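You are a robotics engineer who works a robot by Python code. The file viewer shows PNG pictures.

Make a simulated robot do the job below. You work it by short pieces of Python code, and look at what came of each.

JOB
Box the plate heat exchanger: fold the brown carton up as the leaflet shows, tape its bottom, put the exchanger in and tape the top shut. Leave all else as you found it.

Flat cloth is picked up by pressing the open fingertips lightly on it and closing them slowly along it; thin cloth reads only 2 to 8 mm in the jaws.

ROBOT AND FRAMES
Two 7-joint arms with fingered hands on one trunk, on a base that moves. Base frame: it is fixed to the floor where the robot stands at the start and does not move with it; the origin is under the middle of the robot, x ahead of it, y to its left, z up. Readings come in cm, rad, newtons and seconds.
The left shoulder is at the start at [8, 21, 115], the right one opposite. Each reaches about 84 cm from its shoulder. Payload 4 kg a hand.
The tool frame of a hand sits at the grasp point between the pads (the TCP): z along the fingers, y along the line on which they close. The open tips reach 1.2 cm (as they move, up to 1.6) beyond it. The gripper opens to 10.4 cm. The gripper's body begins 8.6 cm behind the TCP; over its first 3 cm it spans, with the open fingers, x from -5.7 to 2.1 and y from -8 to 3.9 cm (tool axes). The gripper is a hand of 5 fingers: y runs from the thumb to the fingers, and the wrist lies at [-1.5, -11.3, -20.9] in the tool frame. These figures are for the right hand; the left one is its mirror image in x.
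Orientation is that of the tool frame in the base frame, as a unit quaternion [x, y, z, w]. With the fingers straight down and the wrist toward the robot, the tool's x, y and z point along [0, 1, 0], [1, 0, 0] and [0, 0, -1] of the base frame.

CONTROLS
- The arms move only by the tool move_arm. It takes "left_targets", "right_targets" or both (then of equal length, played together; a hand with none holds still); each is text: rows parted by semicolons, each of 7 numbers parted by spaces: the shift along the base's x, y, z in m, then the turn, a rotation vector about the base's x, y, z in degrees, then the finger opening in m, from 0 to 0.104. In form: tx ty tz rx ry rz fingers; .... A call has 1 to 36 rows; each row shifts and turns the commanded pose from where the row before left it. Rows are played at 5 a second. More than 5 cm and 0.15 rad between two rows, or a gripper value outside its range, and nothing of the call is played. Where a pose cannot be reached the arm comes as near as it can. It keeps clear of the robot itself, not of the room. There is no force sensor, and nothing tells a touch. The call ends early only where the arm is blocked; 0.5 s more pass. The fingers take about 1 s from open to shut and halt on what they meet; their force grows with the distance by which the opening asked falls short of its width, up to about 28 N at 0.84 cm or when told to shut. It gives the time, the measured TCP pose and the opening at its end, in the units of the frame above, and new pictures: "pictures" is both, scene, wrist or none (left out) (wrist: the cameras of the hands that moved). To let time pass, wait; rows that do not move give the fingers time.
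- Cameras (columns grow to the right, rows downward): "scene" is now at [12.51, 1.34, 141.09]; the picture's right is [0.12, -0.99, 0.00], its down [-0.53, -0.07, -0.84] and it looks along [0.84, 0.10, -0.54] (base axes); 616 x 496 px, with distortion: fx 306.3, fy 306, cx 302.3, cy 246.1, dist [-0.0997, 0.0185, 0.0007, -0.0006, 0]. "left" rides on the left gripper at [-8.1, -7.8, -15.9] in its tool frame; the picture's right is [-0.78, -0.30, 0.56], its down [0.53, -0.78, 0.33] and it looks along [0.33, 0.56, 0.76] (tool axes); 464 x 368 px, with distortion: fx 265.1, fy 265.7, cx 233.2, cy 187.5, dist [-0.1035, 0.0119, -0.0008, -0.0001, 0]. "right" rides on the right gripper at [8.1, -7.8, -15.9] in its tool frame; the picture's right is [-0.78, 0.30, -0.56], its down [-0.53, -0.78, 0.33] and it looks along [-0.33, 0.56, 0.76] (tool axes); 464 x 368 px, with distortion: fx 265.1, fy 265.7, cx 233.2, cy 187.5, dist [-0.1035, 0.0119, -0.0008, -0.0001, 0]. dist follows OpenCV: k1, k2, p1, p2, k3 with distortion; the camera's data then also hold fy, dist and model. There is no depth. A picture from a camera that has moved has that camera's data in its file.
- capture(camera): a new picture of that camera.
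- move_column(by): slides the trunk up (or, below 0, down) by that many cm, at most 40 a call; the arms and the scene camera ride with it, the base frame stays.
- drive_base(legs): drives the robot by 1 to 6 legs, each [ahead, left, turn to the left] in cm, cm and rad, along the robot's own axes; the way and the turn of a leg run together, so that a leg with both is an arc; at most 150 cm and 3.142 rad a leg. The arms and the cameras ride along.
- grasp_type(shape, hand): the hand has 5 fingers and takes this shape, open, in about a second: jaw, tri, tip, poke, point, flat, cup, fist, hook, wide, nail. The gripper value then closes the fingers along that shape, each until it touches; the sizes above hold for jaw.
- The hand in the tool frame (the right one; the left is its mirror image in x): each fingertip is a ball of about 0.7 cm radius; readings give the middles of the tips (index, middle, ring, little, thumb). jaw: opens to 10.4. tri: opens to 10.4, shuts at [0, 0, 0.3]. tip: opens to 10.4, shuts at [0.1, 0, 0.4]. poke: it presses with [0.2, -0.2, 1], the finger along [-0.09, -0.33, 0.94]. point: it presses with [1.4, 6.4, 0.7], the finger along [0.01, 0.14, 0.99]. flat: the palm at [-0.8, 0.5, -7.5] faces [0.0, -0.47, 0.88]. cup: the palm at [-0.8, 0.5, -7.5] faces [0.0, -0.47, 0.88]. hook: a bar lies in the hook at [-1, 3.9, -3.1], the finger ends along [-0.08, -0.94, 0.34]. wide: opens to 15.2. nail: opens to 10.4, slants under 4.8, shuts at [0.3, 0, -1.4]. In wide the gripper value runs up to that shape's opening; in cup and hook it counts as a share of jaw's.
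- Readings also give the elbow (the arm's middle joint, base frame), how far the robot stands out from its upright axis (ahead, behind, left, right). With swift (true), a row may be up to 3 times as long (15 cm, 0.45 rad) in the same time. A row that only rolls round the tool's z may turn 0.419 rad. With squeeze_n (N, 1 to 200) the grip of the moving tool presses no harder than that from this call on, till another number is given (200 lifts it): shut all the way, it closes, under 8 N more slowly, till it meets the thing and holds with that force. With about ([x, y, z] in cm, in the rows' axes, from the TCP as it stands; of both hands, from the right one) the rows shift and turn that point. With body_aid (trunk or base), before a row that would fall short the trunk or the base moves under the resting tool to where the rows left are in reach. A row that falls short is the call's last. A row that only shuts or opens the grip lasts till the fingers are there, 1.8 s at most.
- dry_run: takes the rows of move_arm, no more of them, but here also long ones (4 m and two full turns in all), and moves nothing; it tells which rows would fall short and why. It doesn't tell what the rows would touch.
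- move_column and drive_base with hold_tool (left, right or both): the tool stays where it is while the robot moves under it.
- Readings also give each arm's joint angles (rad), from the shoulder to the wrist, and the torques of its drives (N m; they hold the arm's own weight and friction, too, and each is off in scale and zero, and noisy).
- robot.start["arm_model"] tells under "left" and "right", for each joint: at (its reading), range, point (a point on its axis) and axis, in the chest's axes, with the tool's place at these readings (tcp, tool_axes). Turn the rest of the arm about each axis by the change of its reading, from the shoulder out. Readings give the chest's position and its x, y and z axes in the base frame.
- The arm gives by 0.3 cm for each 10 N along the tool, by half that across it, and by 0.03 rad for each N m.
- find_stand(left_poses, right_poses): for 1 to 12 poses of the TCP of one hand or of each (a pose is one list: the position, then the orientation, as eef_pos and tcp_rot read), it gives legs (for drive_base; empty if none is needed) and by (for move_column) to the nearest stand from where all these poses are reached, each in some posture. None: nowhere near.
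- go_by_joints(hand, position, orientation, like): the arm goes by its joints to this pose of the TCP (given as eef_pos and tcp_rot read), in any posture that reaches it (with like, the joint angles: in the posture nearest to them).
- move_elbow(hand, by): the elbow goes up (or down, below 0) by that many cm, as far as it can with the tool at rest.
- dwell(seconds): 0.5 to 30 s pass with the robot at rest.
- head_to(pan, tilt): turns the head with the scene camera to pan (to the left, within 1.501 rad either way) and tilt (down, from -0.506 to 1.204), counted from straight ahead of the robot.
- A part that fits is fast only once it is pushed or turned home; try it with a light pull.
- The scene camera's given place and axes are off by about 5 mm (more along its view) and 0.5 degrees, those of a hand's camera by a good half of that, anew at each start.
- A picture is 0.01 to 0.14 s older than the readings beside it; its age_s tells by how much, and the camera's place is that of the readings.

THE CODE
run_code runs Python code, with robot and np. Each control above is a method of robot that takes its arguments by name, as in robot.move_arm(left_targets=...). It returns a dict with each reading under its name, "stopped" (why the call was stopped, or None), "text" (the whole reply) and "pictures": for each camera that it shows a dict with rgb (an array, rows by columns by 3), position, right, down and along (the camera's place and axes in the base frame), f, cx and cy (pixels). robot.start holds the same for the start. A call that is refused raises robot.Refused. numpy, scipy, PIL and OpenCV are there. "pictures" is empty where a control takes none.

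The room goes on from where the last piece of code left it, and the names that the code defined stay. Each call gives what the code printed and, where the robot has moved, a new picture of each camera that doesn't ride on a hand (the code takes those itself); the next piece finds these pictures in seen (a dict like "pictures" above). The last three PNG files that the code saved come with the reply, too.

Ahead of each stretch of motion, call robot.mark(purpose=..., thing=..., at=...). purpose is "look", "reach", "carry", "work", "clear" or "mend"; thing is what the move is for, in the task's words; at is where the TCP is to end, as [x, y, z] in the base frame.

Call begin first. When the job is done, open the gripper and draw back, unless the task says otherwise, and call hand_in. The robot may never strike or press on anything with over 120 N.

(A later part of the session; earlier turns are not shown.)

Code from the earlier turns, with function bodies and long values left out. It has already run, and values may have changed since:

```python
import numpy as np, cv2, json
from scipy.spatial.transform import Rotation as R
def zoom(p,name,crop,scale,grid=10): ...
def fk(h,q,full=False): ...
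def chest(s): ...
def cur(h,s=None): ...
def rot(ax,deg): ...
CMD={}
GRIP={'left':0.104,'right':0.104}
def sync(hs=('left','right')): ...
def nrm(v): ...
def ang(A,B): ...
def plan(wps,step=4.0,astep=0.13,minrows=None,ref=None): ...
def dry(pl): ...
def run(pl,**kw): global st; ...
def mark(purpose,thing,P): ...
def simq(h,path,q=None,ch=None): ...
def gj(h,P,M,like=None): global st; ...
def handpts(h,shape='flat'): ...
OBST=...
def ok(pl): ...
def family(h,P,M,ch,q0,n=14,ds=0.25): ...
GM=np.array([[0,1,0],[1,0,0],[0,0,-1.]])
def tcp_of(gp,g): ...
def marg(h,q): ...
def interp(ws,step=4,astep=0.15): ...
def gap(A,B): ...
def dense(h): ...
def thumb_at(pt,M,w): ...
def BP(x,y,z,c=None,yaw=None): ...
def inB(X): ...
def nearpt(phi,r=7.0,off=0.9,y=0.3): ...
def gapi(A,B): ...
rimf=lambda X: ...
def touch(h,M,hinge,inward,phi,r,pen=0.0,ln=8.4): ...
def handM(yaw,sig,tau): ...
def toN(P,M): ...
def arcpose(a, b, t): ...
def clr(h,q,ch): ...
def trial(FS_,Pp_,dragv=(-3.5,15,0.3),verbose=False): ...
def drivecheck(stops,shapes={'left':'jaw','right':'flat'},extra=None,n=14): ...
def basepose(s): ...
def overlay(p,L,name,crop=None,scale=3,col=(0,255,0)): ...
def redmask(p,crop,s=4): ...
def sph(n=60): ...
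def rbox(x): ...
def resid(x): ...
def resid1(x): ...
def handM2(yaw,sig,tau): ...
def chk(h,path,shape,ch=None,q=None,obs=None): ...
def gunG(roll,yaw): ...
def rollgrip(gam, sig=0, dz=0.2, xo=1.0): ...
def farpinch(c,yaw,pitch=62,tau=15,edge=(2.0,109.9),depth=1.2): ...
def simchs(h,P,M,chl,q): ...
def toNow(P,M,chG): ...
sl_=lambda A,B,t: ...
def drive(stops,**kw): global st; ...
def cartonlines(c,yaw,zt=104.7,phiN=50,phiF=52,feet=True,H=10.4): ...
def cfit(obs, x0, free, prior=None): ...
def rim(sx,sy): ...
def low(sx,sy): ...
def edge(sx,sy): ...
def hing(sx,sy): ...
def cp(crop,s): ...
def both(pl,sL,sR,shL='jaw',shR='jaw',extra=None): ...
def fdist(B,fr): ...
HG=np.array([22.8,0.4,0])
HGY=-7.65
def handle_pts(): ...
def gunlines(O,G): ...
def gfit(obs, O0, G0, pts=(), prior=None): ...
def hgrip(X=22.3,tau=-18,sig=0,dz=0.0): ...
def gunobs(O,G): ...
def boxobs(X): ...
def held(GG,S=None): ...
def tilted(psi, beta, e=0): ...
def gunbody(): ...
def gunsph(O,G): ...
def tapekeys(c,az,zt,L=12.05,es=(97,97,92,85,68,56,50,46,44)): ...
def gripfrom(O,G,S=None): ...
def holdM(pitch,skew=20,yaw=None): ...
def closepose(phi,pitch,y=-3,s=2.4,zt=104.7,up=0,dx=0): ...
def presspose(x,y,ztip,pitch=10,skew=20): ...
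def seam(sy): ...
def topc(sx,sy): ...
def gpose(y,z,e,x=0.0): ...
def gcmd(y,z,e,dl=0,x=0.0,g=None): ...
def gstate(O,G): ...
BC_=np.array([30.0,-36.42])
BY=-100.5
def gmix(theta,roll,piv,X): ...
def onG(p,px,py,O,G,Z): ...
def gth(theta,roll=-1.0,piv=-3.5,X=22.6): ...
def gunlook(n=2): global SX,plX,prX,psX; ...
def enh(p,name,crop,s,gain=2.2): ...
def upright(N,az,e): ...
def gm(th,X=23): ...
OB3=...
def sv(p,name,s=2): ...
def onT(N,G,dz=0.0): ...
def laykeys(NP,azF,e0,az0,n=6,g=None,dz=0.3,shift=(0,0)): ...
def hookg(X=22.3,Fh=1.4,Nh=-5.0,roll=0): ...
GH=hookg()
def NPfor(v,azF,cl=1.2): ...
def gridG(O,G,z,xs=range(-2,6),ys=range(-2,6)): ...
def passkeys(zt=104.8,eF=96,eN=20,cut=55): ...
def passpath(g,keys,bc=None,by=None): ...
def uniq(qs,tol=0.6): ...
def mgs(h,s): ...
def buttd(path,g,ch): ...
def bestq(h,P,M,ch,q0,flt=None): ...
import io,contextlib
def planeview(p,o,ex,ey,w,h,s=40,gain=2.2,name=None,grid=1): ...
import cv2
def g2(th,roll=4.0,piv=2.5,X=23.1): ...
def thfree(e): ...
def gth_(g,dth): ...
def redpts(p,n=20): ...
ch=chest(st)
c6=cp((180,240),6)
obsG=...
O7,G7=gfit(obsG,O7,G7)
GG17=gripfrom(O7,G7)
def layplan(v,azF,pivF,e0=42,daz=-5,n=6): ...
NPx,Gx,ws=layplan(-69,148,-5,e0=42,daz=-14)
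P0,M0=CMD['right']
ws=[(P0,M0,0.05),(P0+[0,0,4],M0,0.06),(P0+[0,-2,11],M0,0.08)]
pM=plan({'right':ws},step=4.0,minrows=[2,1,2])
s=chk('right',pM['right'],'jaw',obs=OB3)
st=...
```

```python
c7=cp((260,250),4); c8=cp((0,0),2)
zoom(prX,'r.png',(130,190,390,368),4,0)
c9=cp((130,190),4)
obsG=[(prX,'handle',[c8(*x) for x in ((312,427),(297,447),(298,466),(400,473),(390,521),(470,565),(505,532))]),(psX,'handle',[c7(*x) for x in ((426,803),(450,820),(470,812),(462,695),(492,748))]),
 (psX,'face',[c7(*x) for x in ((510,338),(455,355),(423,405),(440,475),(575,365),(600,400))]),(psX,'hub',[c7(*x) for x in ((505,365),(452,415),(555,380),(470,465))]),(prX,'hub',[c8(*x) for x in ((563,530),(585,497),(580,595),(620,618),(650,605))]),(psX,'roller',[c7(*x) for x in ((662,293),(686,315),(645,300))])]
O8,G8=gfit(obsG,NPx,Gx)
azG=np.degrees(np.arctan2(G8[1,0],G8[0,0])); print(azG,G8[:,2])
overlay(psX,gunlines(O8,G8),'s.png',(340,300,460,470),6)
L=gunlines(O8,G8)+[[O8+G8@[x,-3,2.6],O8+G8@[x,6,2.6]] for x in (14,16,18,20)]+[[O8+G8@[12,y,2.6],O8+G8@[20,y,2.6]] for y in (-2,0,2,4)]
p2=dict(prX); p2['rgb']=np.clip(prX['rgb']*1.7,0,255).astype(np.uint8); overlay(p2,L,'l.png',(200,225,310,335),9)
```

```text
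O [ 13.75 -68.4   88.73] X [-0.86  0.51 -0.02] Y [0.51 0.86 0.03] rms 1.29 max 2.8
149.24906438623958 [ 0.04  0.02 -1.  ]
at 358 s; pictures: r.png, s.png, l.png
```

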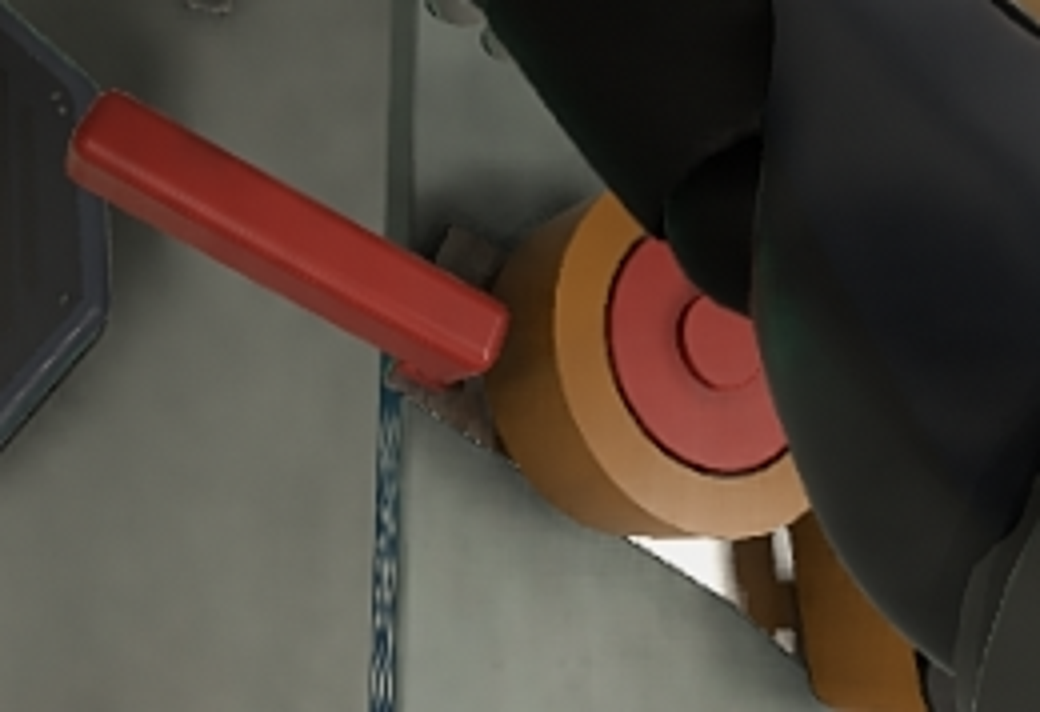

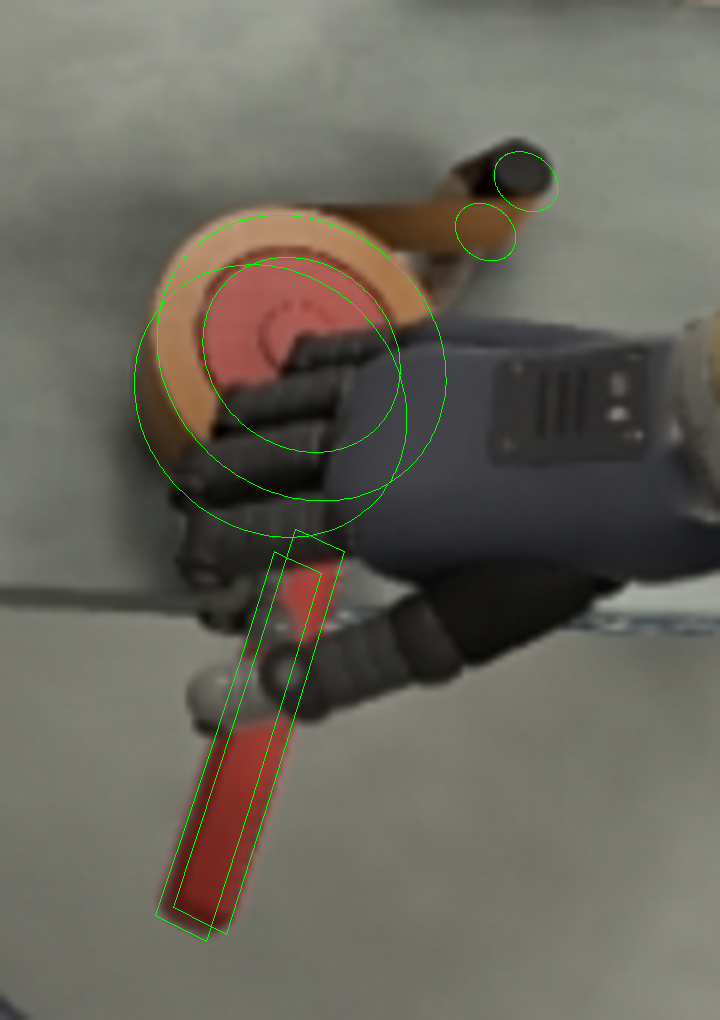

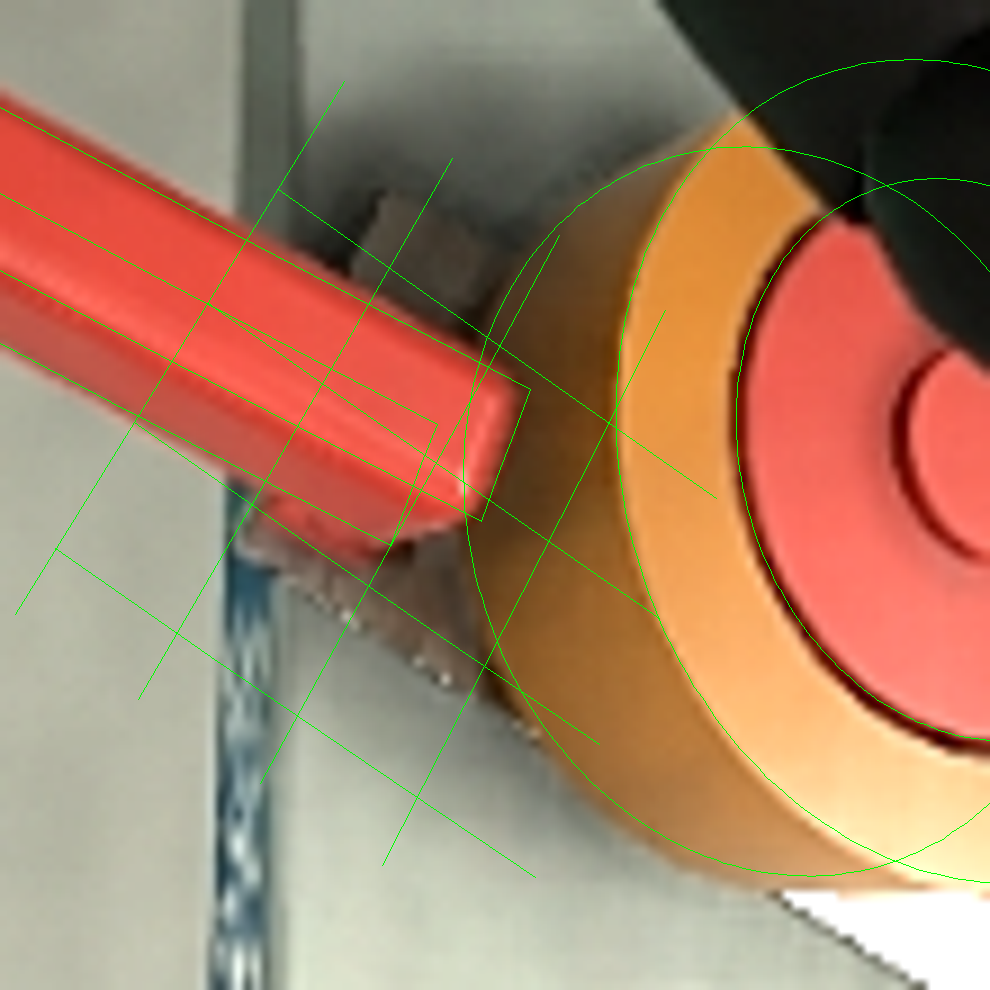

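```python
T_FN=np.array([[1,0,0],[0,0.882,-0.471],[0,0.471,0.882]])   # tool coords of hand (x,F,N)
def hookg(X=24.3,Fh=0.2,Nh=-5.1,sF=0.17,sN=0.153,roll=0):
    Xh=-nrm(np.array([1,sF,sN])); Yh=nrm(np.array([0,0,1.])-Xh*Xh[2]); B=np.stack([Xh,Yh,np.cross(Xh,Yh)],1)
    Rh=rot('z',HGY); M=Rh@rot('u',roll)@B.T@R.from_matrix(T_FN).as_matrix().T; hp=HG+Rh@[X-HG[0],0,0]
    return hp-M@T_FN@[-1.5,Fh,Nh],M
print(hookg(22.3,1.4,-5,0,0)[0],GH[0],ang(hookg(22.3,1.4,-5,0,0)[1],GH[1]))
OG=np.array([13.85,-68.3,88.8]); GGn=rot('z',149.2-90)@GM
ch=chest(st)
for sF in (0,0.1,0.17):
  for roll in (0,-8):
    g=hookg(sF=sF,roll=roll); P,M=tcp_of((OG,GGn),g)
    with contextlib.redirect_stdout(io.StringIO()): b=bestq('right',P,M,ch,[0.2,-0.6,0.1,2.1,-2.6,1.5,-1.5])
    print(sF,roll,'wrist',(P+M@[-1.5,-11.3,-20.9]).round(1),None if b is None else (round(marg('right',b[0]),2),b[0].round(2),b[1].round(0)))
    pp=passpath(g,passkeys(eN=10,cut=10))
    for q0 in ([0.39,0.54,-0.16,1.49,-1.87,0.88,0.56],):
        s=simq('right',pp,np.array(q0),ch); print('      pass e %.1f'%max(x[1] for x in s),mgs('right',s).round(2),s[0][0].round(2),s[-1][0].round(2),'min|q6| %.2f'%min(abs(x[0][5]) for x in s),'butt %.1f'%buttd(pp,g,ch))
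```

```text
[21.48  5.62 -1.4 ] [21.48  5.62 -1.4 ] 2.9843722898284066e-17
0 0 wrist [-11.1 -62.5 108.8] (np.float64(0.19), array([-0.36, -0.81,  0.22,  2.15, -2.68,  1.02, -0.78]), array([-39., -73., 113.]))
      pass e 0.0 [1.66 0.52 2.06 0.45 0.97 0.82 0.81] [ 0.17  1.03 -0.18  0.77 -1.69  0.86  0.46] [ 0.21 -0.55 -0.47  1.57 -1.04  1.19 -2.19] min|q6| 0.59 butt 22.9
0 -8 wrist [-12.2 -65.  107.5] (np.float64(0.37), array([ 0.35, -0.78,  0.1 ,  2.11, -2.49,  1.23, -1.44]), array([-41., -58., 113.]))
      pass e 0.0 [1.58 0.54 1.99 0.48 0.88 0.68 0.72] [ 0.16  0.95 -0.21  0.93 -1.84  0.7   0.64] [ 0.28 -0.5  -0.54  1.43 -0.93  1.32 -2.28] min|q6| 0.42 butt 22.9
0.1 0 wrist [-12.8 -61.5 108.7] (np.float64(0.08), array([ 0.23, -0.84, -0.02,  2.17, -2.78,  1.05, -1.21]), array([-42., -61., 114.]))
      pass e 0.0 [1.63 0.46 2.03 0.39 0.73 0.88 0.72] [ 0.18  1.07 -0.21  0.77 -1.79  0.9   0.53] [ 0.22 -0.61 -0.49  1.59 -1.01  1.13 -2.29] min|q6| 0.51 butt 22.9
0.1 -8 wrist [-13.9 -63.9 107.5] (np.float64(0.3), array([ 0.58, -0.85,  0.01,  2.13, -2.53,  1.18, -1.65]), array([-41., -52., 114.]))
      pass e 0.0 [1.55 0.46 1.96 0.43 0.62 0.73 0.65] [ 0.18  0.99 -0.25  0.93 -1.96  0.76  0.73] [ 0.31 -0.57 -0.56  1.45 -0.91  1.28 -2.36] min|q6| 0.36 butt 22.9
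0.17 0 wrist [-14.  -60.7 108.5] (np.float64(0.06), array([ 0.68, -0.92, -0.14,  2.17, -2.8 ,  1.06, -1.62]), array([-41., -50., 116.]))
      pass e 0.0 [1.61 0.43 1.98 0.35 0.54 0.94 0.63] [ 0.19  1.1  -0.23  0.77 -1.85  0.94  0.57] [ 0.2  -0.64 -0.5   1.6  -0.95  1.07 -2.38] min|q6| 0.40 butt 22.9
0.17 -8 wrist [-15.  -63.2 107.3] (np.float64(0.25), array([ 0.58, -0.9 ,  0.  ,  2.13, -2.52,  1.07, -1.71]), array([-42., -52., 116.]))
      pass e 0.0 [1.61 0.45 1.95 0.39 0.41 0.79 0.55] [ 0.18  1.02 -0.27  0.93 -2.02  0.81  0.78] [ 0.26 -0.58 -0.56  1.47 -0.83  1.21 -2.45] min|q6| 0.22 butt 22.9
at 358 s; pictures: none, as the robot has not moved
```

```python
GH=hookg(sF=0.08,roll=-6); PH,MH=tcp_of((OG,GGn),GH); Yh=GGn@rot('z',HGY)[:,1]; Xh=GGn@rot('z',HGY)[:,0]
Ppre=PH-Yh*6.5+[0,0,9]
with contextlib.redirect_stdout(io.StringIO()): b=bestq('right',Ppre,MH,ch,[0.3,-0.7,0.1,2.1,-2.5,1.3,-1.5])
print(Ppre.round(1),b[0].round(2),marg('right',b[0]),b[1].round(0))
for f in family('right',Ppre,MH,ch,b[0],n=6,ds=0.25):
    pa=interp([(Ppre,MH),(PH-Yh*5.5+[0,0,-1.7],MH),(PH+[0,0,-1.7],MH),(PH,MH)],2.5); s=simq('right',pa,f[0],ch); print(f[0].round(2),f[1].round(0),round(marg('right',f[0]),2),mgs('right',s).round(2),s[-1][0].round(2))
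def jline(h,qa,qb,ch,n=12):
    out=[]
    for t in np.linspace(0,1,n+1):
        q=qa+(qb-qa)*t; P,M=fk(h,q); out.append((ch[0]+ch[1]@P,ch[1]@M,q))
    return out
qR=np.array(st['right_joint angles'])
J=jline('right',qR,b[0],ch); print([j[0].round(0).tolist() for j in J])
```

```text
[ -5.5 -58.2  98.6] [ 1.02 -0.73  0.18  2.41 -2.49  1.82 -1.9 ] 0.1583559774875285 [-33. -45. 112.]
[ 1.56 -0.71 -0.09  2.41 -2.73  2.   -2.22] [-23. -41. 111.] 0.01 [0.31 0.22 2.34 0.22 0.   0.09 0.64] [ 1.54 -0.93 -0.23  2.14 -2.86  1.5  -2.28]
[ 1.39 -0.71  0.    2.41 -2.64  1.95 -2.11] [-26. -42. 111.] 0.06 [0.49 0.25 2.37 0.22 0.06 0.14 0.75] [ 1.37 -0.91 -0.2   2.14 -2.8   1.46 -2.16]
[ 1.21 -0.72  0.09  2.41 -2.56  1.89 -2.  ] [-30. -43. 111.] 0.12 [0.66 0.27 2.4  0.22 0.12 0.2  0.85] [ 1.21 -0.88 -0.17  2.14 -2.74  1.41 -2.03]
[ 1.02 -0.73  0.18  2.41 -2.49  1.82 -1.9 ] [-33. -45. 112.] 0.16 [0.83 0.29 2.41 0.22 0.17 0.27 0.96] [ 1.04 -0.86 -0.13  2.14 -2.69  1.36 -1.91]
[ 0.84 -0.76  0.27  2.41 -2.42  1.74 -1.8 ] [-36. -48. 112.] 0.16 [1.   0.3  2.33 0.22 0.21 0.35 1.06] [ 0.87 -0.85 -0.09  2.14 -2.65  1.3  -1.79]
[ 0.66 -0.8   0.34  2.41 -2.35  1.65 -1.7 ] [-39. -50. 113.] 0.16 [1.16 0.31 2.26 0.22 0.25 0.44 1.16] [ 0.7  -0.84 -0.05  2.14 -2.62  1.24 -1.68]
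[ 0.48 -0.85  0.41  2.41 -2.3   1.54 -1.6 ] [-41. -54. 114.] 0.16 [1.33 0.29 2.2  0.22 0.27 0.54 1.25] [ 0.54 -0.84 -0.01  2.14 -2.59  1.18 -1.57]
[ 0.31 -0.92  0.46  2.41 -2.25  1.43 -1.51] [-43. -57. 116.] 0.16 [1.49 0.24 2.15 0.22 0.29 0.64 1.36] [ 0.37 -0.84  0.04  2.14 -2.57  1.11 -1.45]
[ 0.14 -0.99  0.5   2.41 -2.21  1.31 -1.41] [-45. -62. 118.] 0.16 [1.65 0.17 2.12 0.22 0.31 0.76 1.46] [ 0.21 -0.85  0.08  2.14 -2.56  1.05 -1.34]
[-0.02 -1.07  0.53  2.41 -2.18  1.18 -1.31] [-46. -66. 120.] 0.08 [1.81 0.1  2.1  0.22 0.31 0.88 1.57] [ 0.06 -0.86  0.12  2.14 -2.55  0.98 -1.22]
[[-6.0, -58.0, 100.0], [0.0, -65.0, 98.0], [5.0, -74.0, 98.0], [6.0, -83.0, 103.0], [6.0, -89.0, 110.0], [5.0, -91.0, 119.0], [5.0, -88.0, 125.0], [7.0, -82.0, 128.0], [9.0, -75.0, 126.0], [10.0, -69.0, 120.0], [8.0, -65.0, 111.0], [2.0, -61.0, 104.0], [-6.0, -58.0, 99.0]]
at 358 s; pictures: none, as the robot has not moved
```

```python
def hookpts(h='right'):
    S=[]
    for t in ([0.82,3.36,-1.6],[-1.05,3.9,-0.85],[-2.82,3.44,-1.3],[-4.82,2.35,-2.85]):
        t=np.array(t); k=np.array([t[0]*0.9,2.8,-7.]); pip=np.array([t[0],min(6.4,t[1]+3.0),-4.6]); dip=np.array([t[0],t[1]+2.2,t[2]-0.6])
        S+=[[*t,0.72],[*dip,0.8],[*pip,0.9],[*((pip+k)/2),0.9],[*((pip+dip)/2),0.85]]
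    t=np.array([5.04,4.85,-4.09]); k=np.array([2.5,-2.5,-9.5])
    for a in np.linspace(0,1,5): S.append([*(t+(k-t)*a),0.8+0.7*a])
    return np.array(S)
HK=np.r_[hookpts(),handpts('right','jaw')]
def hbody(P,M): return np.c_[P+HK[:,:3]@M.T,HK[:,3]]
def cartobs(X,c=None,yaw=None,zt=104.8):
    c=BC_ if c is None else c; yaw=BY if yaw is None else yaw
    L=(X-np.r_[c[:2],0])@rot('z',yaw); d=np.abs(L-[0,0,(86+zt)/2])-[8.8,12.5,(zt-86)/2]
    return np.linalg.norm(np.maximum(d,0),axis=1)+np.minimum(d.max(1),0)
GS=gunsph(OG,GGn)
qF=family('right',Ppre,MH,ch,b[0],n=6,ds=0.25)[6][0]; print(qF.round(2))
def evalJ(qm):
    J=jline('right',qR,qm,ch,8)+jline('right',qm,qF,ch,8)[1:]; Ps=np.array([j[0] for j in J]); cl=99
    for j in J[1:-1]:
        B=hbody(j[0],j[1]); cl=min(cl,gap(B,GS),(OBST['leaflet'](B[:,:3])-B[:,3]).min()-3,(cartobs(B[:,:3])-B[:,3]).min(),(OBST['table'](B[:,:3])-B[:,3]).min())
    return np.linalg.norm(np.diff(Ps,axis=0),axis=1).sum(),cl,Ps
from scipy.optimize import minimize
def cost(x):
    qm=np.r_[x[:5],0.25,x[5]]; L,cl,Ps=evalJ(qm)
    return L+20*max(0,6-cl)+100*max(0,0.15-marg('right',qm))+6*(np.linalg.norm(qm-qR)+np.linalg.norm(qF-qm))
best=None
for q5 in (-0.3,-1.2,-2.0):
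    x0=np.r_[((qR+qF)/2)[:4],q5,-1.3]; r=minimize(cost,x0,method='Nelder-Mead',options=dict(maxfev=250,xatol=0.02,fatol=0.3)); qm=np.r_[r.x[:5],0.25,r.x[5]]; L,cl,Ps=evalJ(qm)
    print(round(r.fun,1),qm.round(2),round(L),round(cl,1),Ps[::2].round(0).tolist())
    if best is None or r.fun<best[0]: best=(r.fun,qm)
```

```text
[ 0.48 -0.85  0.41  2.41 -2.3   1.54 -1.6 ]
110.6 [ 0.06 -0.83  0.14  2.42 -0.31  0.25  0.34] 73 6.0 [[-6.0, -58.0, 100.0], [2.0, -62.0, 98.0], [9.0, -66.0, 101.0], [12.0, -66.0, 109.0], [11.0, -59.0, 119.0], [10.0, -59.0, 122.0], [8.0, -56.0, 119.0], [4.0, -55.0, 109.0], [-6.0, -58.0, 99.0]]
120.3 [ 0.02 -1.    0.53  2.41 -0.19  0.25 -1.51] 88 6.0 [[-6.0, -58.0, 100.0], [2.0, -66.0, 97.0], [7.0, -76.0, 102.0], [9.0, -80.0, 111.0], [8.0, -74.0, 121.0], [7.0, -67.0, 124.0], [6.0, -59.0, 119.0], [2.0, -56.0, 109.0], [-6.0, -58.0, 99.0]]
108.3 [ 0.05 -0.99 -0.04  2.33  0.35  0.25 -0.54] 73 6.0 [[-6.0, -58.0, 100.0], [0.0, -58.0, 97.0], [5.0, -59.0, 98.0], [8.0, -59.0, 102.0], [8.0, -58.0, 109.0], [9.0, -61.0, 119.0], [6.0, -56.0, 122.0], [3.0, -52.0, 112.0], [-6.0, -58.0, 99.0]]
at 358 s; pictures: none, as the robot has not moved
```

```python
qm=np.array([0.06,-0.83,0.14,2.40,-0.31,0.25,0.34]); Pm,Mm=fk('right',qm); Pm=ch[0]+ch[1]@Pm; Mm=ch[1]@Mm
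mark('reach','tape gun',Ppre)
gj('right',Pm,Mm,like=qm)
if st['stopped'] is None and np.abs(np.array(st['right_joint angles'])-qm).max()<0.9:
    gj('right',Ppre,MH,like=qF); gunlook(3)
    overlay(psX,gunlines(OG,GGn),'s.png',(260,250,520,496),4); overlay(prX,gunlines(OG,GGn),'r.png',None,2)
```

```text
stopped None
right tcp [ 11.13 -59.03 117.87] err [-0.1  -0.01  0.07] rot [-0.03 -0.21 -0.06] w 3.99 elbow [-42.31 -64.2  114.11] q [0.056, -0.84, 0.154, 2.396, -0.293, 0.269, 0.335]
Traceback (most recent call last):
  File "code249", line 5, in <module>
    gj('right',Ppre,MH,like=qF); gunlook(3)
    ~~^^^^^^^^^^^^^^^^^^^^^^^^^
  File "code17", line 6, in gj
    st=robot.go_by_joints(**kw); CMD[h]=(np.array(P,float),M); print('stopped',st['stopped']); report([h])
Refused: it found no way there; nothing moved
at 361 s; pictures: scene
```

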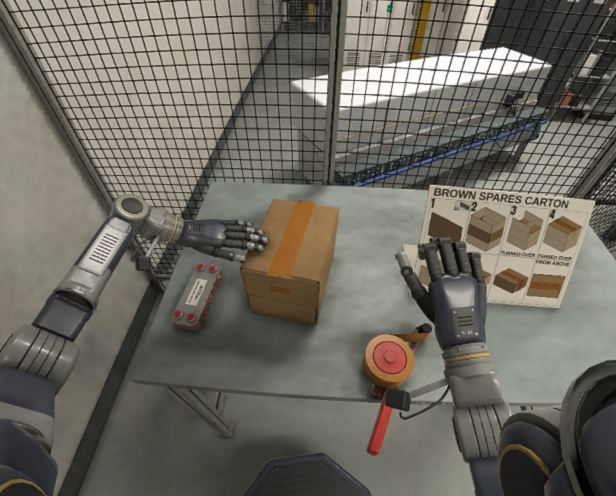

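```python
qR=np.array(st['right_joint angles']); sync(['right'])
Ppre=PH-Yh*6.5+[0,0,6]
fam=family('right',Ppre,MH,ch,qF,n=8,ds=0.25)
for f in fam: print(f[0].round(2),f[1].round(0),round(marg('right',f[0]),2))
qT=min(fam,key=lambda f:abs(f[0][0]-0.1))[0]
J=jline('right',qR,qT,ch,8)
ws=[(j[0],j[1],0.104) for j in J[1:-1]]+[(Ppre,MH,0.104),(PH-Yh*5.5+[0,0,-1.7],MH,0.104),(PH+[0,0,-1.7],MH,0.104)]
pM=plan({'right':ws},step=4,astep=0.145); s=simq('right',pM['right']); print(len(s),mgs('right',s).round(2),[x[0].round(2).tolist() for x in s[::4]],s[-1][0].round(2),s[-1][2].round(0))
r=dry(pM)
```

```text
[ 1.76 -0.75 -0.16  2.31 -2.85  1.94 -2.41] [-19. -40. 112.] 0.01
[ 1.58 -0.74 -0.09  2.31 -2.76  1.9  -2.29] [-23. -40. 112.] 0.1
[ 1.4  -0.73 -0.01  2.31 -2.67  1.85 -2.18] [-26. -41. 112.] 0.15
[ 1.22 -0.74  0.08  2.31 -2.59  1.79 -2.07] [-30. -43. 112.] 0.21
[ 1.04 -0.75  0.16  2.31 -2.52  1.72 -1.96] [-33. -45. 112.] 0.25
[ 0.85 -0.78  0.23  2.31 -2.45  1.64 -1.86] [-36. -47. 113.] 0.25
[ 0.67 -0.81  0.3   2.31 -2.38  1.55 -1.76] [-39. -50. 113.] 0.25
[ 0.49 -0.86  0.36  2.31 -2.33  1.45 -1.65] [-41. -54. 114.] 0.25
[ 0.31 -0.91  0.41  2.31 -2.28  1.34 -1.55] [-43. -58. 116.] 0.24
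[ 0.13 -0.98  0.44  2.31 -2.24  1.22 -1.45] [-45. -62. 117.] 0.17
[-0.03 -1.05  0.46  2.31 -2.21  1.09 -1.34] [-45. -66. 119.] 0.1
[-0.2  -1.12  0.47  2.31 -2.2   0.96 -1.23] [-45. -71. 121.] 0.03
34 [1.55 0.   2.08 0.17 0.31 1.07 1.73] [[0.06, -0.84, 0.16, 2.39, -0.35, 0.29, 0.27], [0.05, -0.86, 0.21, 2.38, -0.57, 0.41, 0.03], [0.03, -0.88, 0.26, 2.37, -0.78, 0.51, -0.21], [-0.01, -0.91, 0.3, 2.36, -1.0, 0.59, -0.45], [-0.08, -0.96, 0.35, 2.35, -1.22, 0.64, -0.67], [-0.16, -1.01, 0.4, 2.34, -1.46, 0.67, -0.85], [-0.27, -1.08, 0.44, 2.33, -1.75, 0.69, -0.96], [-0.2, -1.15, 0.48, 2.32, -2.06, 0.91, -1.22], [-0.2, -0.94, 0.27, 2.06, -2.38, 0.82, -1.2]] [-0.15 -0.86  0.16  2.07 -2.55  0.86 -1.09] [-42. -69. 115.]
dry [34] every row is in reach
right fingertips at the last pose, as now bent (base frame): [[66.3, -16.6, 85.5], [64.6, -15.8, 84.8], [62.8, -15.6, 85.4], [60.7, -16.3, 86.8], [69.8, -20.2, 85.3]]
at 361 s; pictures: scene
```

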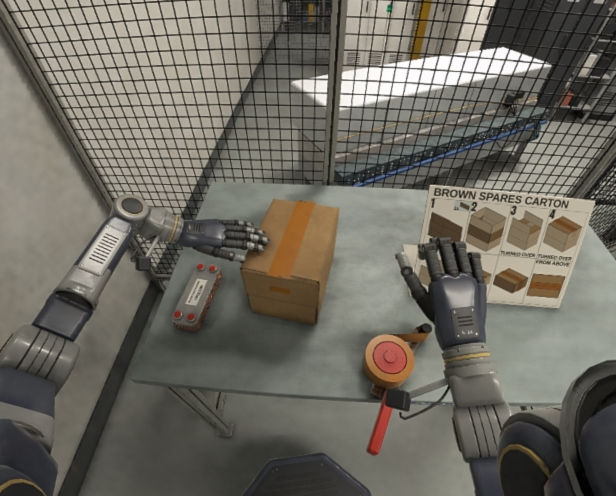

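```python
def handled(X,O,G):
    Rh=rot('z',HGY); L=((X-O)@G-HG)@Rh; d=np.abs(L)-[6.5-0.3,1.03-0.3,1.72-0.3]
    return np.linalg.norm(np.maximum(d,0),axis=1)+np.minimum(d.max(1),0)-0.3
def plated(X,O,G):
    L=(X-O)@G-[9,2.3,2.65]; d=np.abs(L)-[9.4,2.8,0.15]; return np.linalg.norm(np.maximum(d,0),axis=1)+np.minimum(d.max(1),0)
def hookclr(P,M,O=None,G=None):
    O=OG if O is None else O; G=GGn if G is None else G; B=hbody(P,M); X,r=B[:,:3],B[:,3]
    return [round(float(v),1) for v in ((handled(X,O,G)-r).min(),(plated(X,O,G)-r).min(),gap(B,gunsph(O,G)[:8]),(OBST['table'](X)-r).min())]
Pb=PH-Yh*5.6+[0,0,-1.5]
ws=[(j[0],j[1],0.104) for j in J[2:-1:2]]+[(Ppre,MH,0.104),(Pb,MH,0.104)]
pM=plan({'right':ws},step=4,astep=0.145); s=simq('right',pM['right']); print(len(s),mgs('right',s).round(2))
print([hookclr(*p[:2]) for p in pM['right'][-12:]])
for d,z in ((4,-1.5),(2.5,-1.5),(1.5,-1.5),(0.8,-1.5),(0.4,-1.2),(0.2,-0.6),(0,0)):
    P=PH-Yh*d+[0,0,z]; B=hbody(P,MH); print(d,z,hookclr(P,MH),(handled(B[:25,:3],OG,GGn)-B[:25,3]).round(1).tolist())
if ok(pM) and min(min(hookclr(*p[:2])) for p in pM['right'])>0.7:
    run(pM); gunlook(3)
    overlay(psX,gunlines(OG,GGn),'s.png',(310,280,500,496),4.5); overlay(prX,gunlines(OG,GGn),'r.png',None,2)
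```

```text
29 [1.57 0.   2.04 0.18 0.59 1.04 1.7 ]
[[11.3, 15.0, 9.8, 15.3], [9.9, 13.9, 8.7, 14.2], [8.7, 12.8, 7.7, 13.1], [7.7, 11.8, 6.7, 12.1], [6.3, 10.6, 6.2, 11.0], [5.2, 9.6, 6.2, 10.4], [4.4, 9.0, 6.7, 9.9], [3.1, 8.2, 7.5, 9.4], [2.9, 7.5, 7.9, 8.6], [2.7, 6.6, 7.5, 7.3], [1.8, 4.8, 6.5, 4.7], [1.9, 3.0, 6.4, 3.0]]
4 -1.5 [0.4, 2.3, 5.2, 2.3] [1.2, 3.4, 5.0, 4.6, 4.1, 1.7, 3.7, 4.9, 4.4, 4.1, 1.2, 3.3, 4.7, 4.1, 3.9, 0.4, 2.5, 3.7, 3.6, 3.1, 4.1, 4.0, 4.3, 4.8, 5.9]
2.5 -1.5 [-0.4, 1.8, 4.1, 1.8] [0.7, 2.6, 3.8, 3.2, 3.1, 1.6, 3.3, 3.7, 2.9, 3.3, 1.1, 2.9, 3.6, 2.7, 3.0, -0.4, 1.6, 2.5, 2.1, 2.0, 2.8, 2.5, 2.8, 3.4, 4.7]
1.5 -1.5 [-0.4, 0.8, 3.5, 1.4] [0.7, 2.4, 3.1, 2.2, 2.6, 1.6, 3.3, 3.1, 2.0, 2.9, 1.2, 2.8, 3.0, 1.8, 2.7, -0.4, 1.4, 1.9, 1.2, 1.6, 1.9, 1.5, 1.8, 2.5, 3.9]
0.8 -1.5 [-0.2, 0.2, 3.2, 1.1] [0.7, 2.4, 2.7, 1.6, 2.4, 1.8, 3.3, 2.7, 1.4, 2.8, 1.4, 2.8, 2.7, 1.2, 2.6, -0.2, 1.4, 1.7, 0.6, 1.5, 1.4, 0.8, 1.1, 1.8, 3.4]
0.4 -1.2 [-0.1, -0.3, 2.8, 0.9] [0.6, 2.1, 2.3, 1.1, 2.0, 1.8, 3.0, 2.3, 0.9, 2.5, 1.4, 2.5, 2.3, 0.7, 2.3, -0.1, 1.1, 1.3, 0.1, 1.2, 0.9, 0.4, 0.7, 1.7, 3.4]
0.2 -0.6 [-0.3, -0.5, 2.5, 0.9] [0.2, 1.5, 1.7, 0.7, 1.4, 1.4, 2.4, 1.7, 0.5, 1.9, 1.1, 2.0, 1.7, 0.3, 1.7, 0.1, 0.5, 0.7, -0.3, 0.6, 0.4, 0.2, 0.6, 2.0, 3.8]
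0 0 [-0.6, -0.1, 2.2, 1.1] [0.2, 0.9, 1.0, 0.5, 0.8, 1.2, 1.9, 1.0, 0.2, 1.3, 1.1, 1.4, 1.0, -0.1, 1.1, 0.3, -0.1, 0.1, -0.6, -0.0, -0.1, 0.0, 0.6, 2.3, 4.2]
dry [29] every row is in reach
right fingertips at the last pose, as now bent (base frame): [[66.2, -22.2, 85.7], [64.4, -21.3, 84.9], [62.6, -21.2, 85.5], [60.5, -21.8, 86.9], [69.7, -25.7, 85.4]]
right tcp [ -5.02 -57.46  88.29] err [ 0.16 -0.11  0.17] rot [ 0.29 -0.48  0.04] w 3.99 elbow [-43.77 -63.89 116.17] q [0.052, -0.92, 0.335, 2.054, -2.267, 0.99, -1.506]
[[0.9, 3.36, -1.71], [-1.07, 3.68, -1.05], [-2.95, 3.13, -1.48], [-4.7, 2.1, -3.04], [4.89, 4.84, -4.09]] [-0.08, -5.41, 1.92, 6.07, 0.3, -0.09, 0.08]
at 367 s; pictures: scene, s.png, r.png
```

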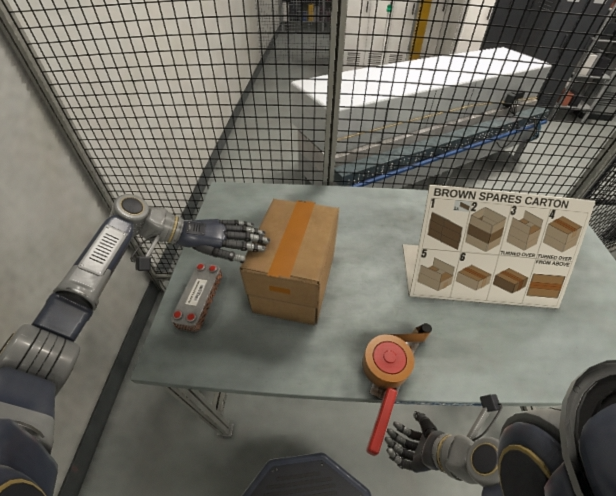

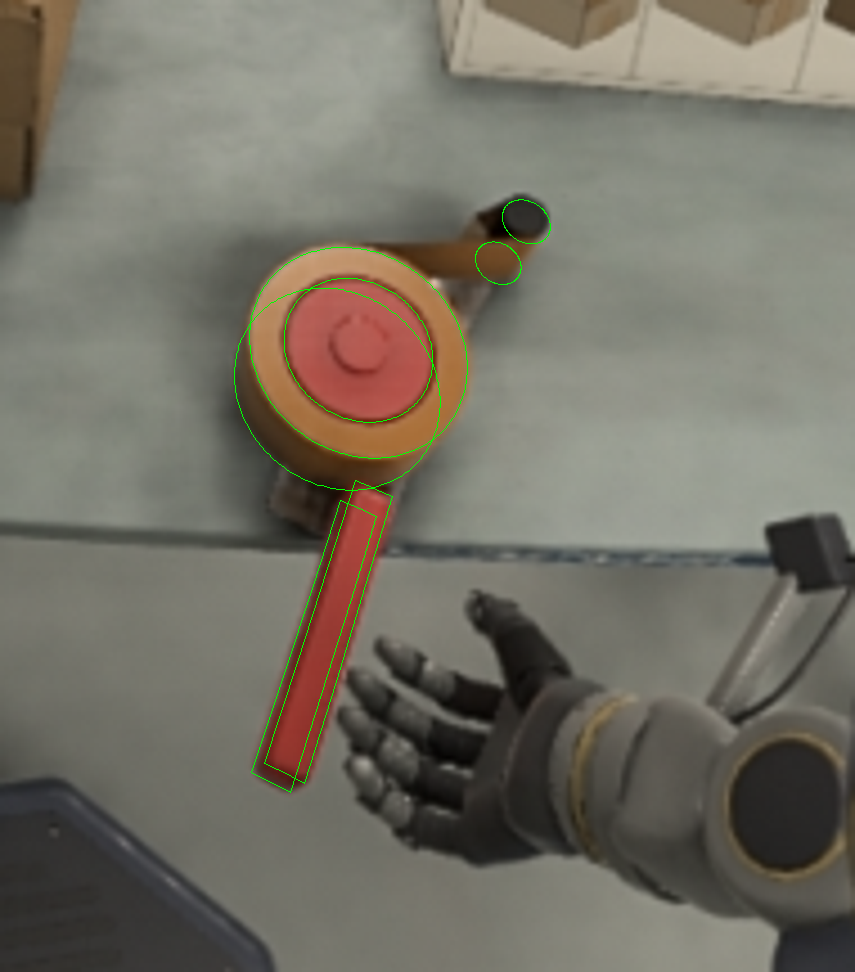

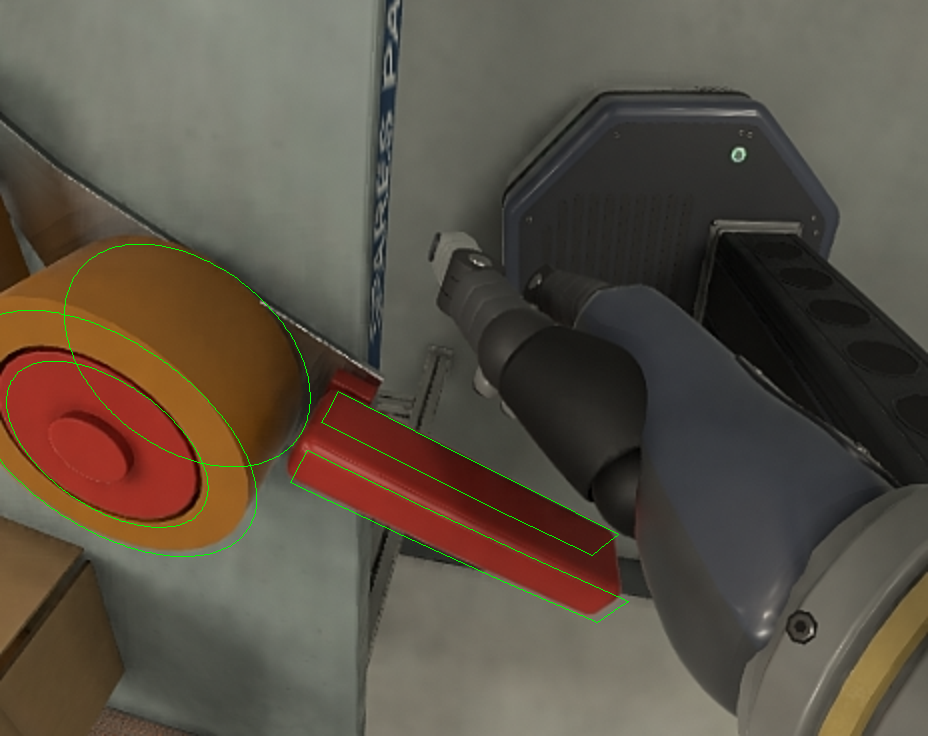

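```python
ws=[(PH-Yh*4.2+[0,0,-2.5],MH,0.104),(PH-Yh*0.9+[0,0,-2.5],MH,0.104),(PH-Yh*0.35+[0,0,-1.1],MH,0.104),(PH-Yh*0.15+[0,0,-0.2],MH,0.104)]
pM=plan({'right':ws},step=[2,2,1,0.8]); s=simq('right',pM['right']); print(len(s),mgs('right',s).round(2)); print([hookclr(*p[:2]) for p in pM['right']])
if ok(pM):
    mark('reach','tape gun',ws[-1][0]); run(pM)
    pM=plan({'right':[(ws[-1][0],MH,0.0)]}); run(pM,squeeze_n=200); gunlook(3)
    overlay(psX,gunlines(OG,GGn),'s.png',(310,280,500,496),4.5); overlay(prX,gunlines(OG,GGn),'r.png',None,2)
```

```text
7 [1.74 0.27 2.31 0.44 0.32 1.   1.55]
[[1.2, 2.6, 5.6, 2.4], [0.6, 1.9, 4.3, 1.7], [0.7, 0.5, 3.4, 1.1], [0.3, 0.3, 3.1, 1.0], [-0.0, -0.4, 2.8, 0.9], [-0.3, -0.5, 2.5, 0.9], [-0.4, -0.3, 2.3, 1.0]]
dry [7] every row is in reach
right fingertips at the last pose, as now bent (base frame): [[66.4, -16.7, 87.0], [64.6, -15.9, 86.2], [62.8, -15.7, 86.8], [60.7, -16.4, 88.2], [69.9, -20.3, 86.7]]
right tcp [ -2.86 -52.36  89.38] err [ 0.19 -0.03 -0.04] rot [ 0.09 -0.31 -0.07] w 3.99 elbow [-42.65 -62.59 114.41] q [0.126, -0.853, 0.112, 2.121, -2.527, 0.995, -1.302]
right tcp [ -2.94 -52.34  89.42] err [ 0.1  -0.01 -0.  ] rot [ 0.06 -0.37  0.03] w 2.38 elbow [-42.44 -62.66 114.33] q [0.126, -0.852, 0.112, 2.122, -2.529, 0.997, -1.3]
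[[0.77, 1.64, -2.64], [-1.03, 0.88, -3.43], [-2.71, 0.85, -3.39], [-4.49, 1.36, -3.52], [4.85, 4.87, -4.25]] [-0.55, -3.47, 0.9, 7.18, 0.37, -0.42, 0.02]
at 371 s; pictures: scene, s.png, r.png
```

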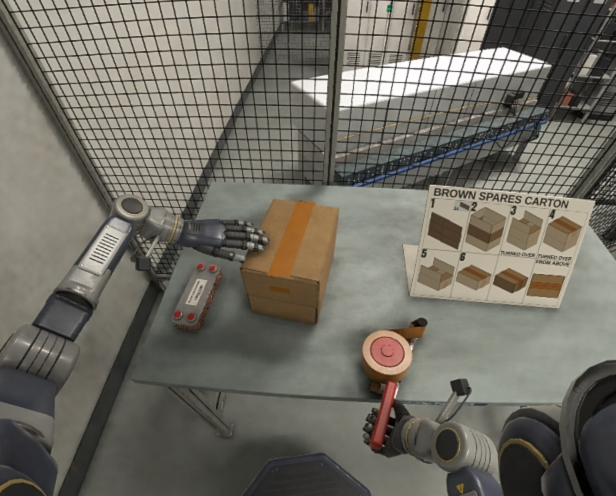

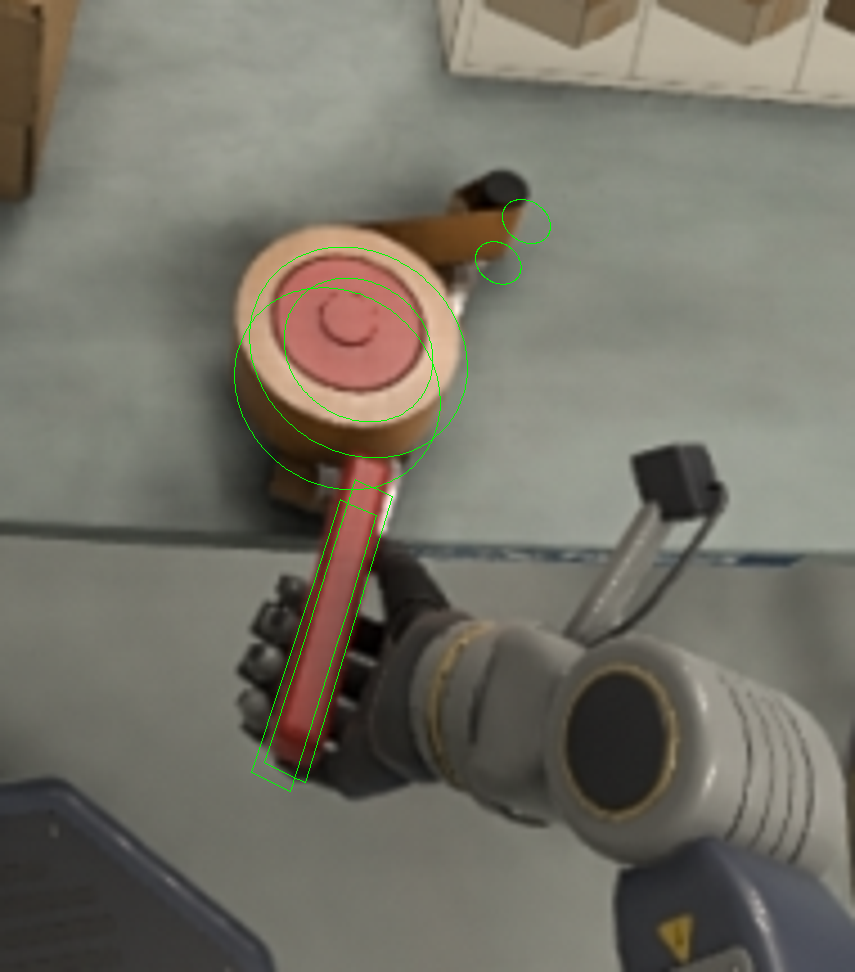

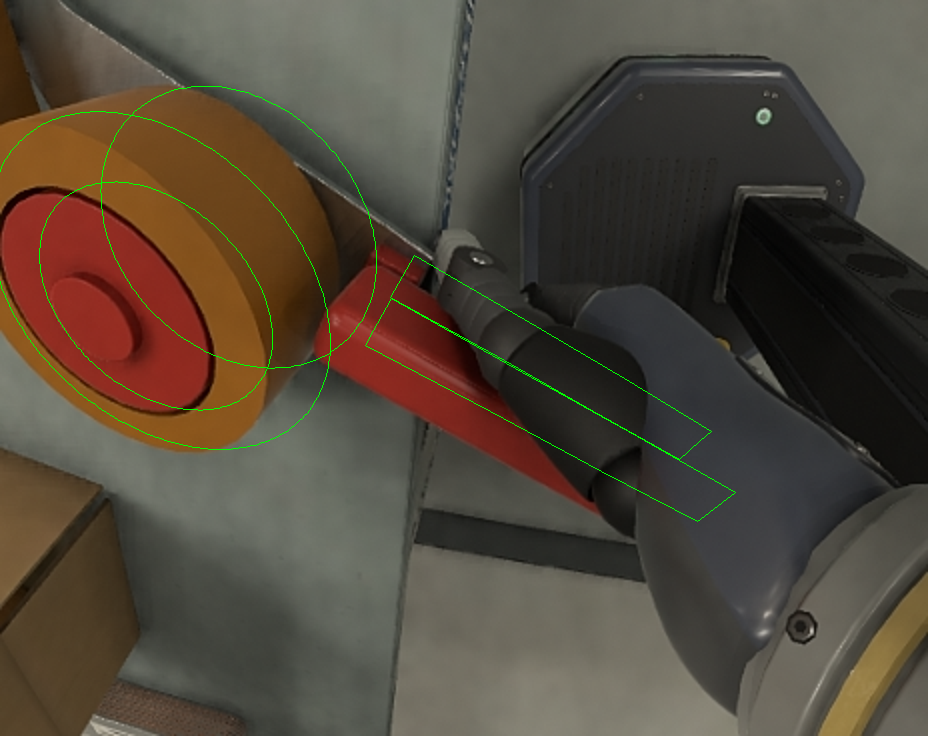

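```python
c8=cp((0,0),2); c10=cp((310,280),4.5)
def hubpts(p,n=18,box=None):
    a=p['rgb'].astype(float); m=((a[...,0]>1.9*a[...,1])&(a[...,0]>25)&(a[...,2]>0.66*a[...,1])).astype(np.uint8)
    if box: mm=np.zeros_like(m); mm[box[1]:box[3],box[0]:box[2]]=1; m*=mm
    m=cv2.morphologyEx(m,cv2.MORPH_CLOSE,np.ones((3,3),np.uint8)); m=cv2.morphologyEx(m,cv2.MORPH_OPEN,np.ones((3,3),np.uint8))
    cs,_=cv2.findContours(m,cv2.RETR_EXTERNAL,cv2.CHAIN_APPROX_NONE); c=max(cs,key=cv2.contourArea)[:,0,:].astype(float)
    c=c[(c[:,0]>2)&(c[:,1]>2)]; return c[np.linspace(0,len(c)-1,n).astype(int)]
obsG=[(prX,'hub',hubpts(prX,box=(0,60,125,230))),(prX,'handle',[c8(*x) for x in ((316,345),(325,362),(420,415),(510,463),(592,510))]),(prX,'roll',[c8(*x) for x in ((170,87),(250,110),(320,200),(337,270),(185,452),(100,430))]),
 (psX,'face',[c10(*x) for x in ((335,226),(270,248),(236,310),(262,385),(360,427),(440,395),(462,345),(420,255))]),(psX,'roller',[c10(*x) for x in ((505,170),(529,190),(485,178))]),(psX,'handle',[c10(*x) for x in ((276,740),(285,757),(315,755),(345,465),(390,470),(305,610),(360,610))])]
O9,G9=gfit(obsG,OG+[0,0,0.5],GGn); SX=cur('right'); GH1=(G9.T@(SX[0]-O9),G9.T@SX[1])
def hinfo(g):
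    hp=g[1].T@(HG+rot('z',HGY)@[1.5,0,0]-g[0]); print('grip',g[0].round(2),'rot vs GH',(R.from_matrix(g[1]@GH[1].T).as_rotvec()*57.3).round(1),'handle(x,F,N)',(T_FN.T@hp).round(2),'wrist',(g[0]+g[1]@[-1.5,-11.3,-20.9]).round(1))
hinfo(GH); hinfo(GH1); print(G9.round(2))
overlay(psX,gunlines(O9,G9),'s.png',(310,280,500,496),4.5); overlay(prX,gunlines(O9,G9),'r.png',None,2)
```

```text
O [ 15.57 -67.81  88.76] X [-0.88  0.47  0.07] Y [ 0.47  0.88 -0.11] rms 1.32 max 4.8
grip [22.71  5.21 -0.82] rot vs GH [0. 0. 0.] handle(x,F,N) [-1.5  0.2 -5.1] wrist [ 25.8  -9.8 -19. ]
grip [23.62  4.88  0.54] rot vs GH [-6.9 -4.4  2.6] handle(x,F,N) [-0.2  -1.62 -4.47] wrist [ 28.7 -12.  -15.4]
[[-0.88  0.47 -0.12]
 [ 0.47  0.88 -0.07]
 [ 0.07 -0.11 -0.99]]
at 371 s; pictures: s.png, r.png
```

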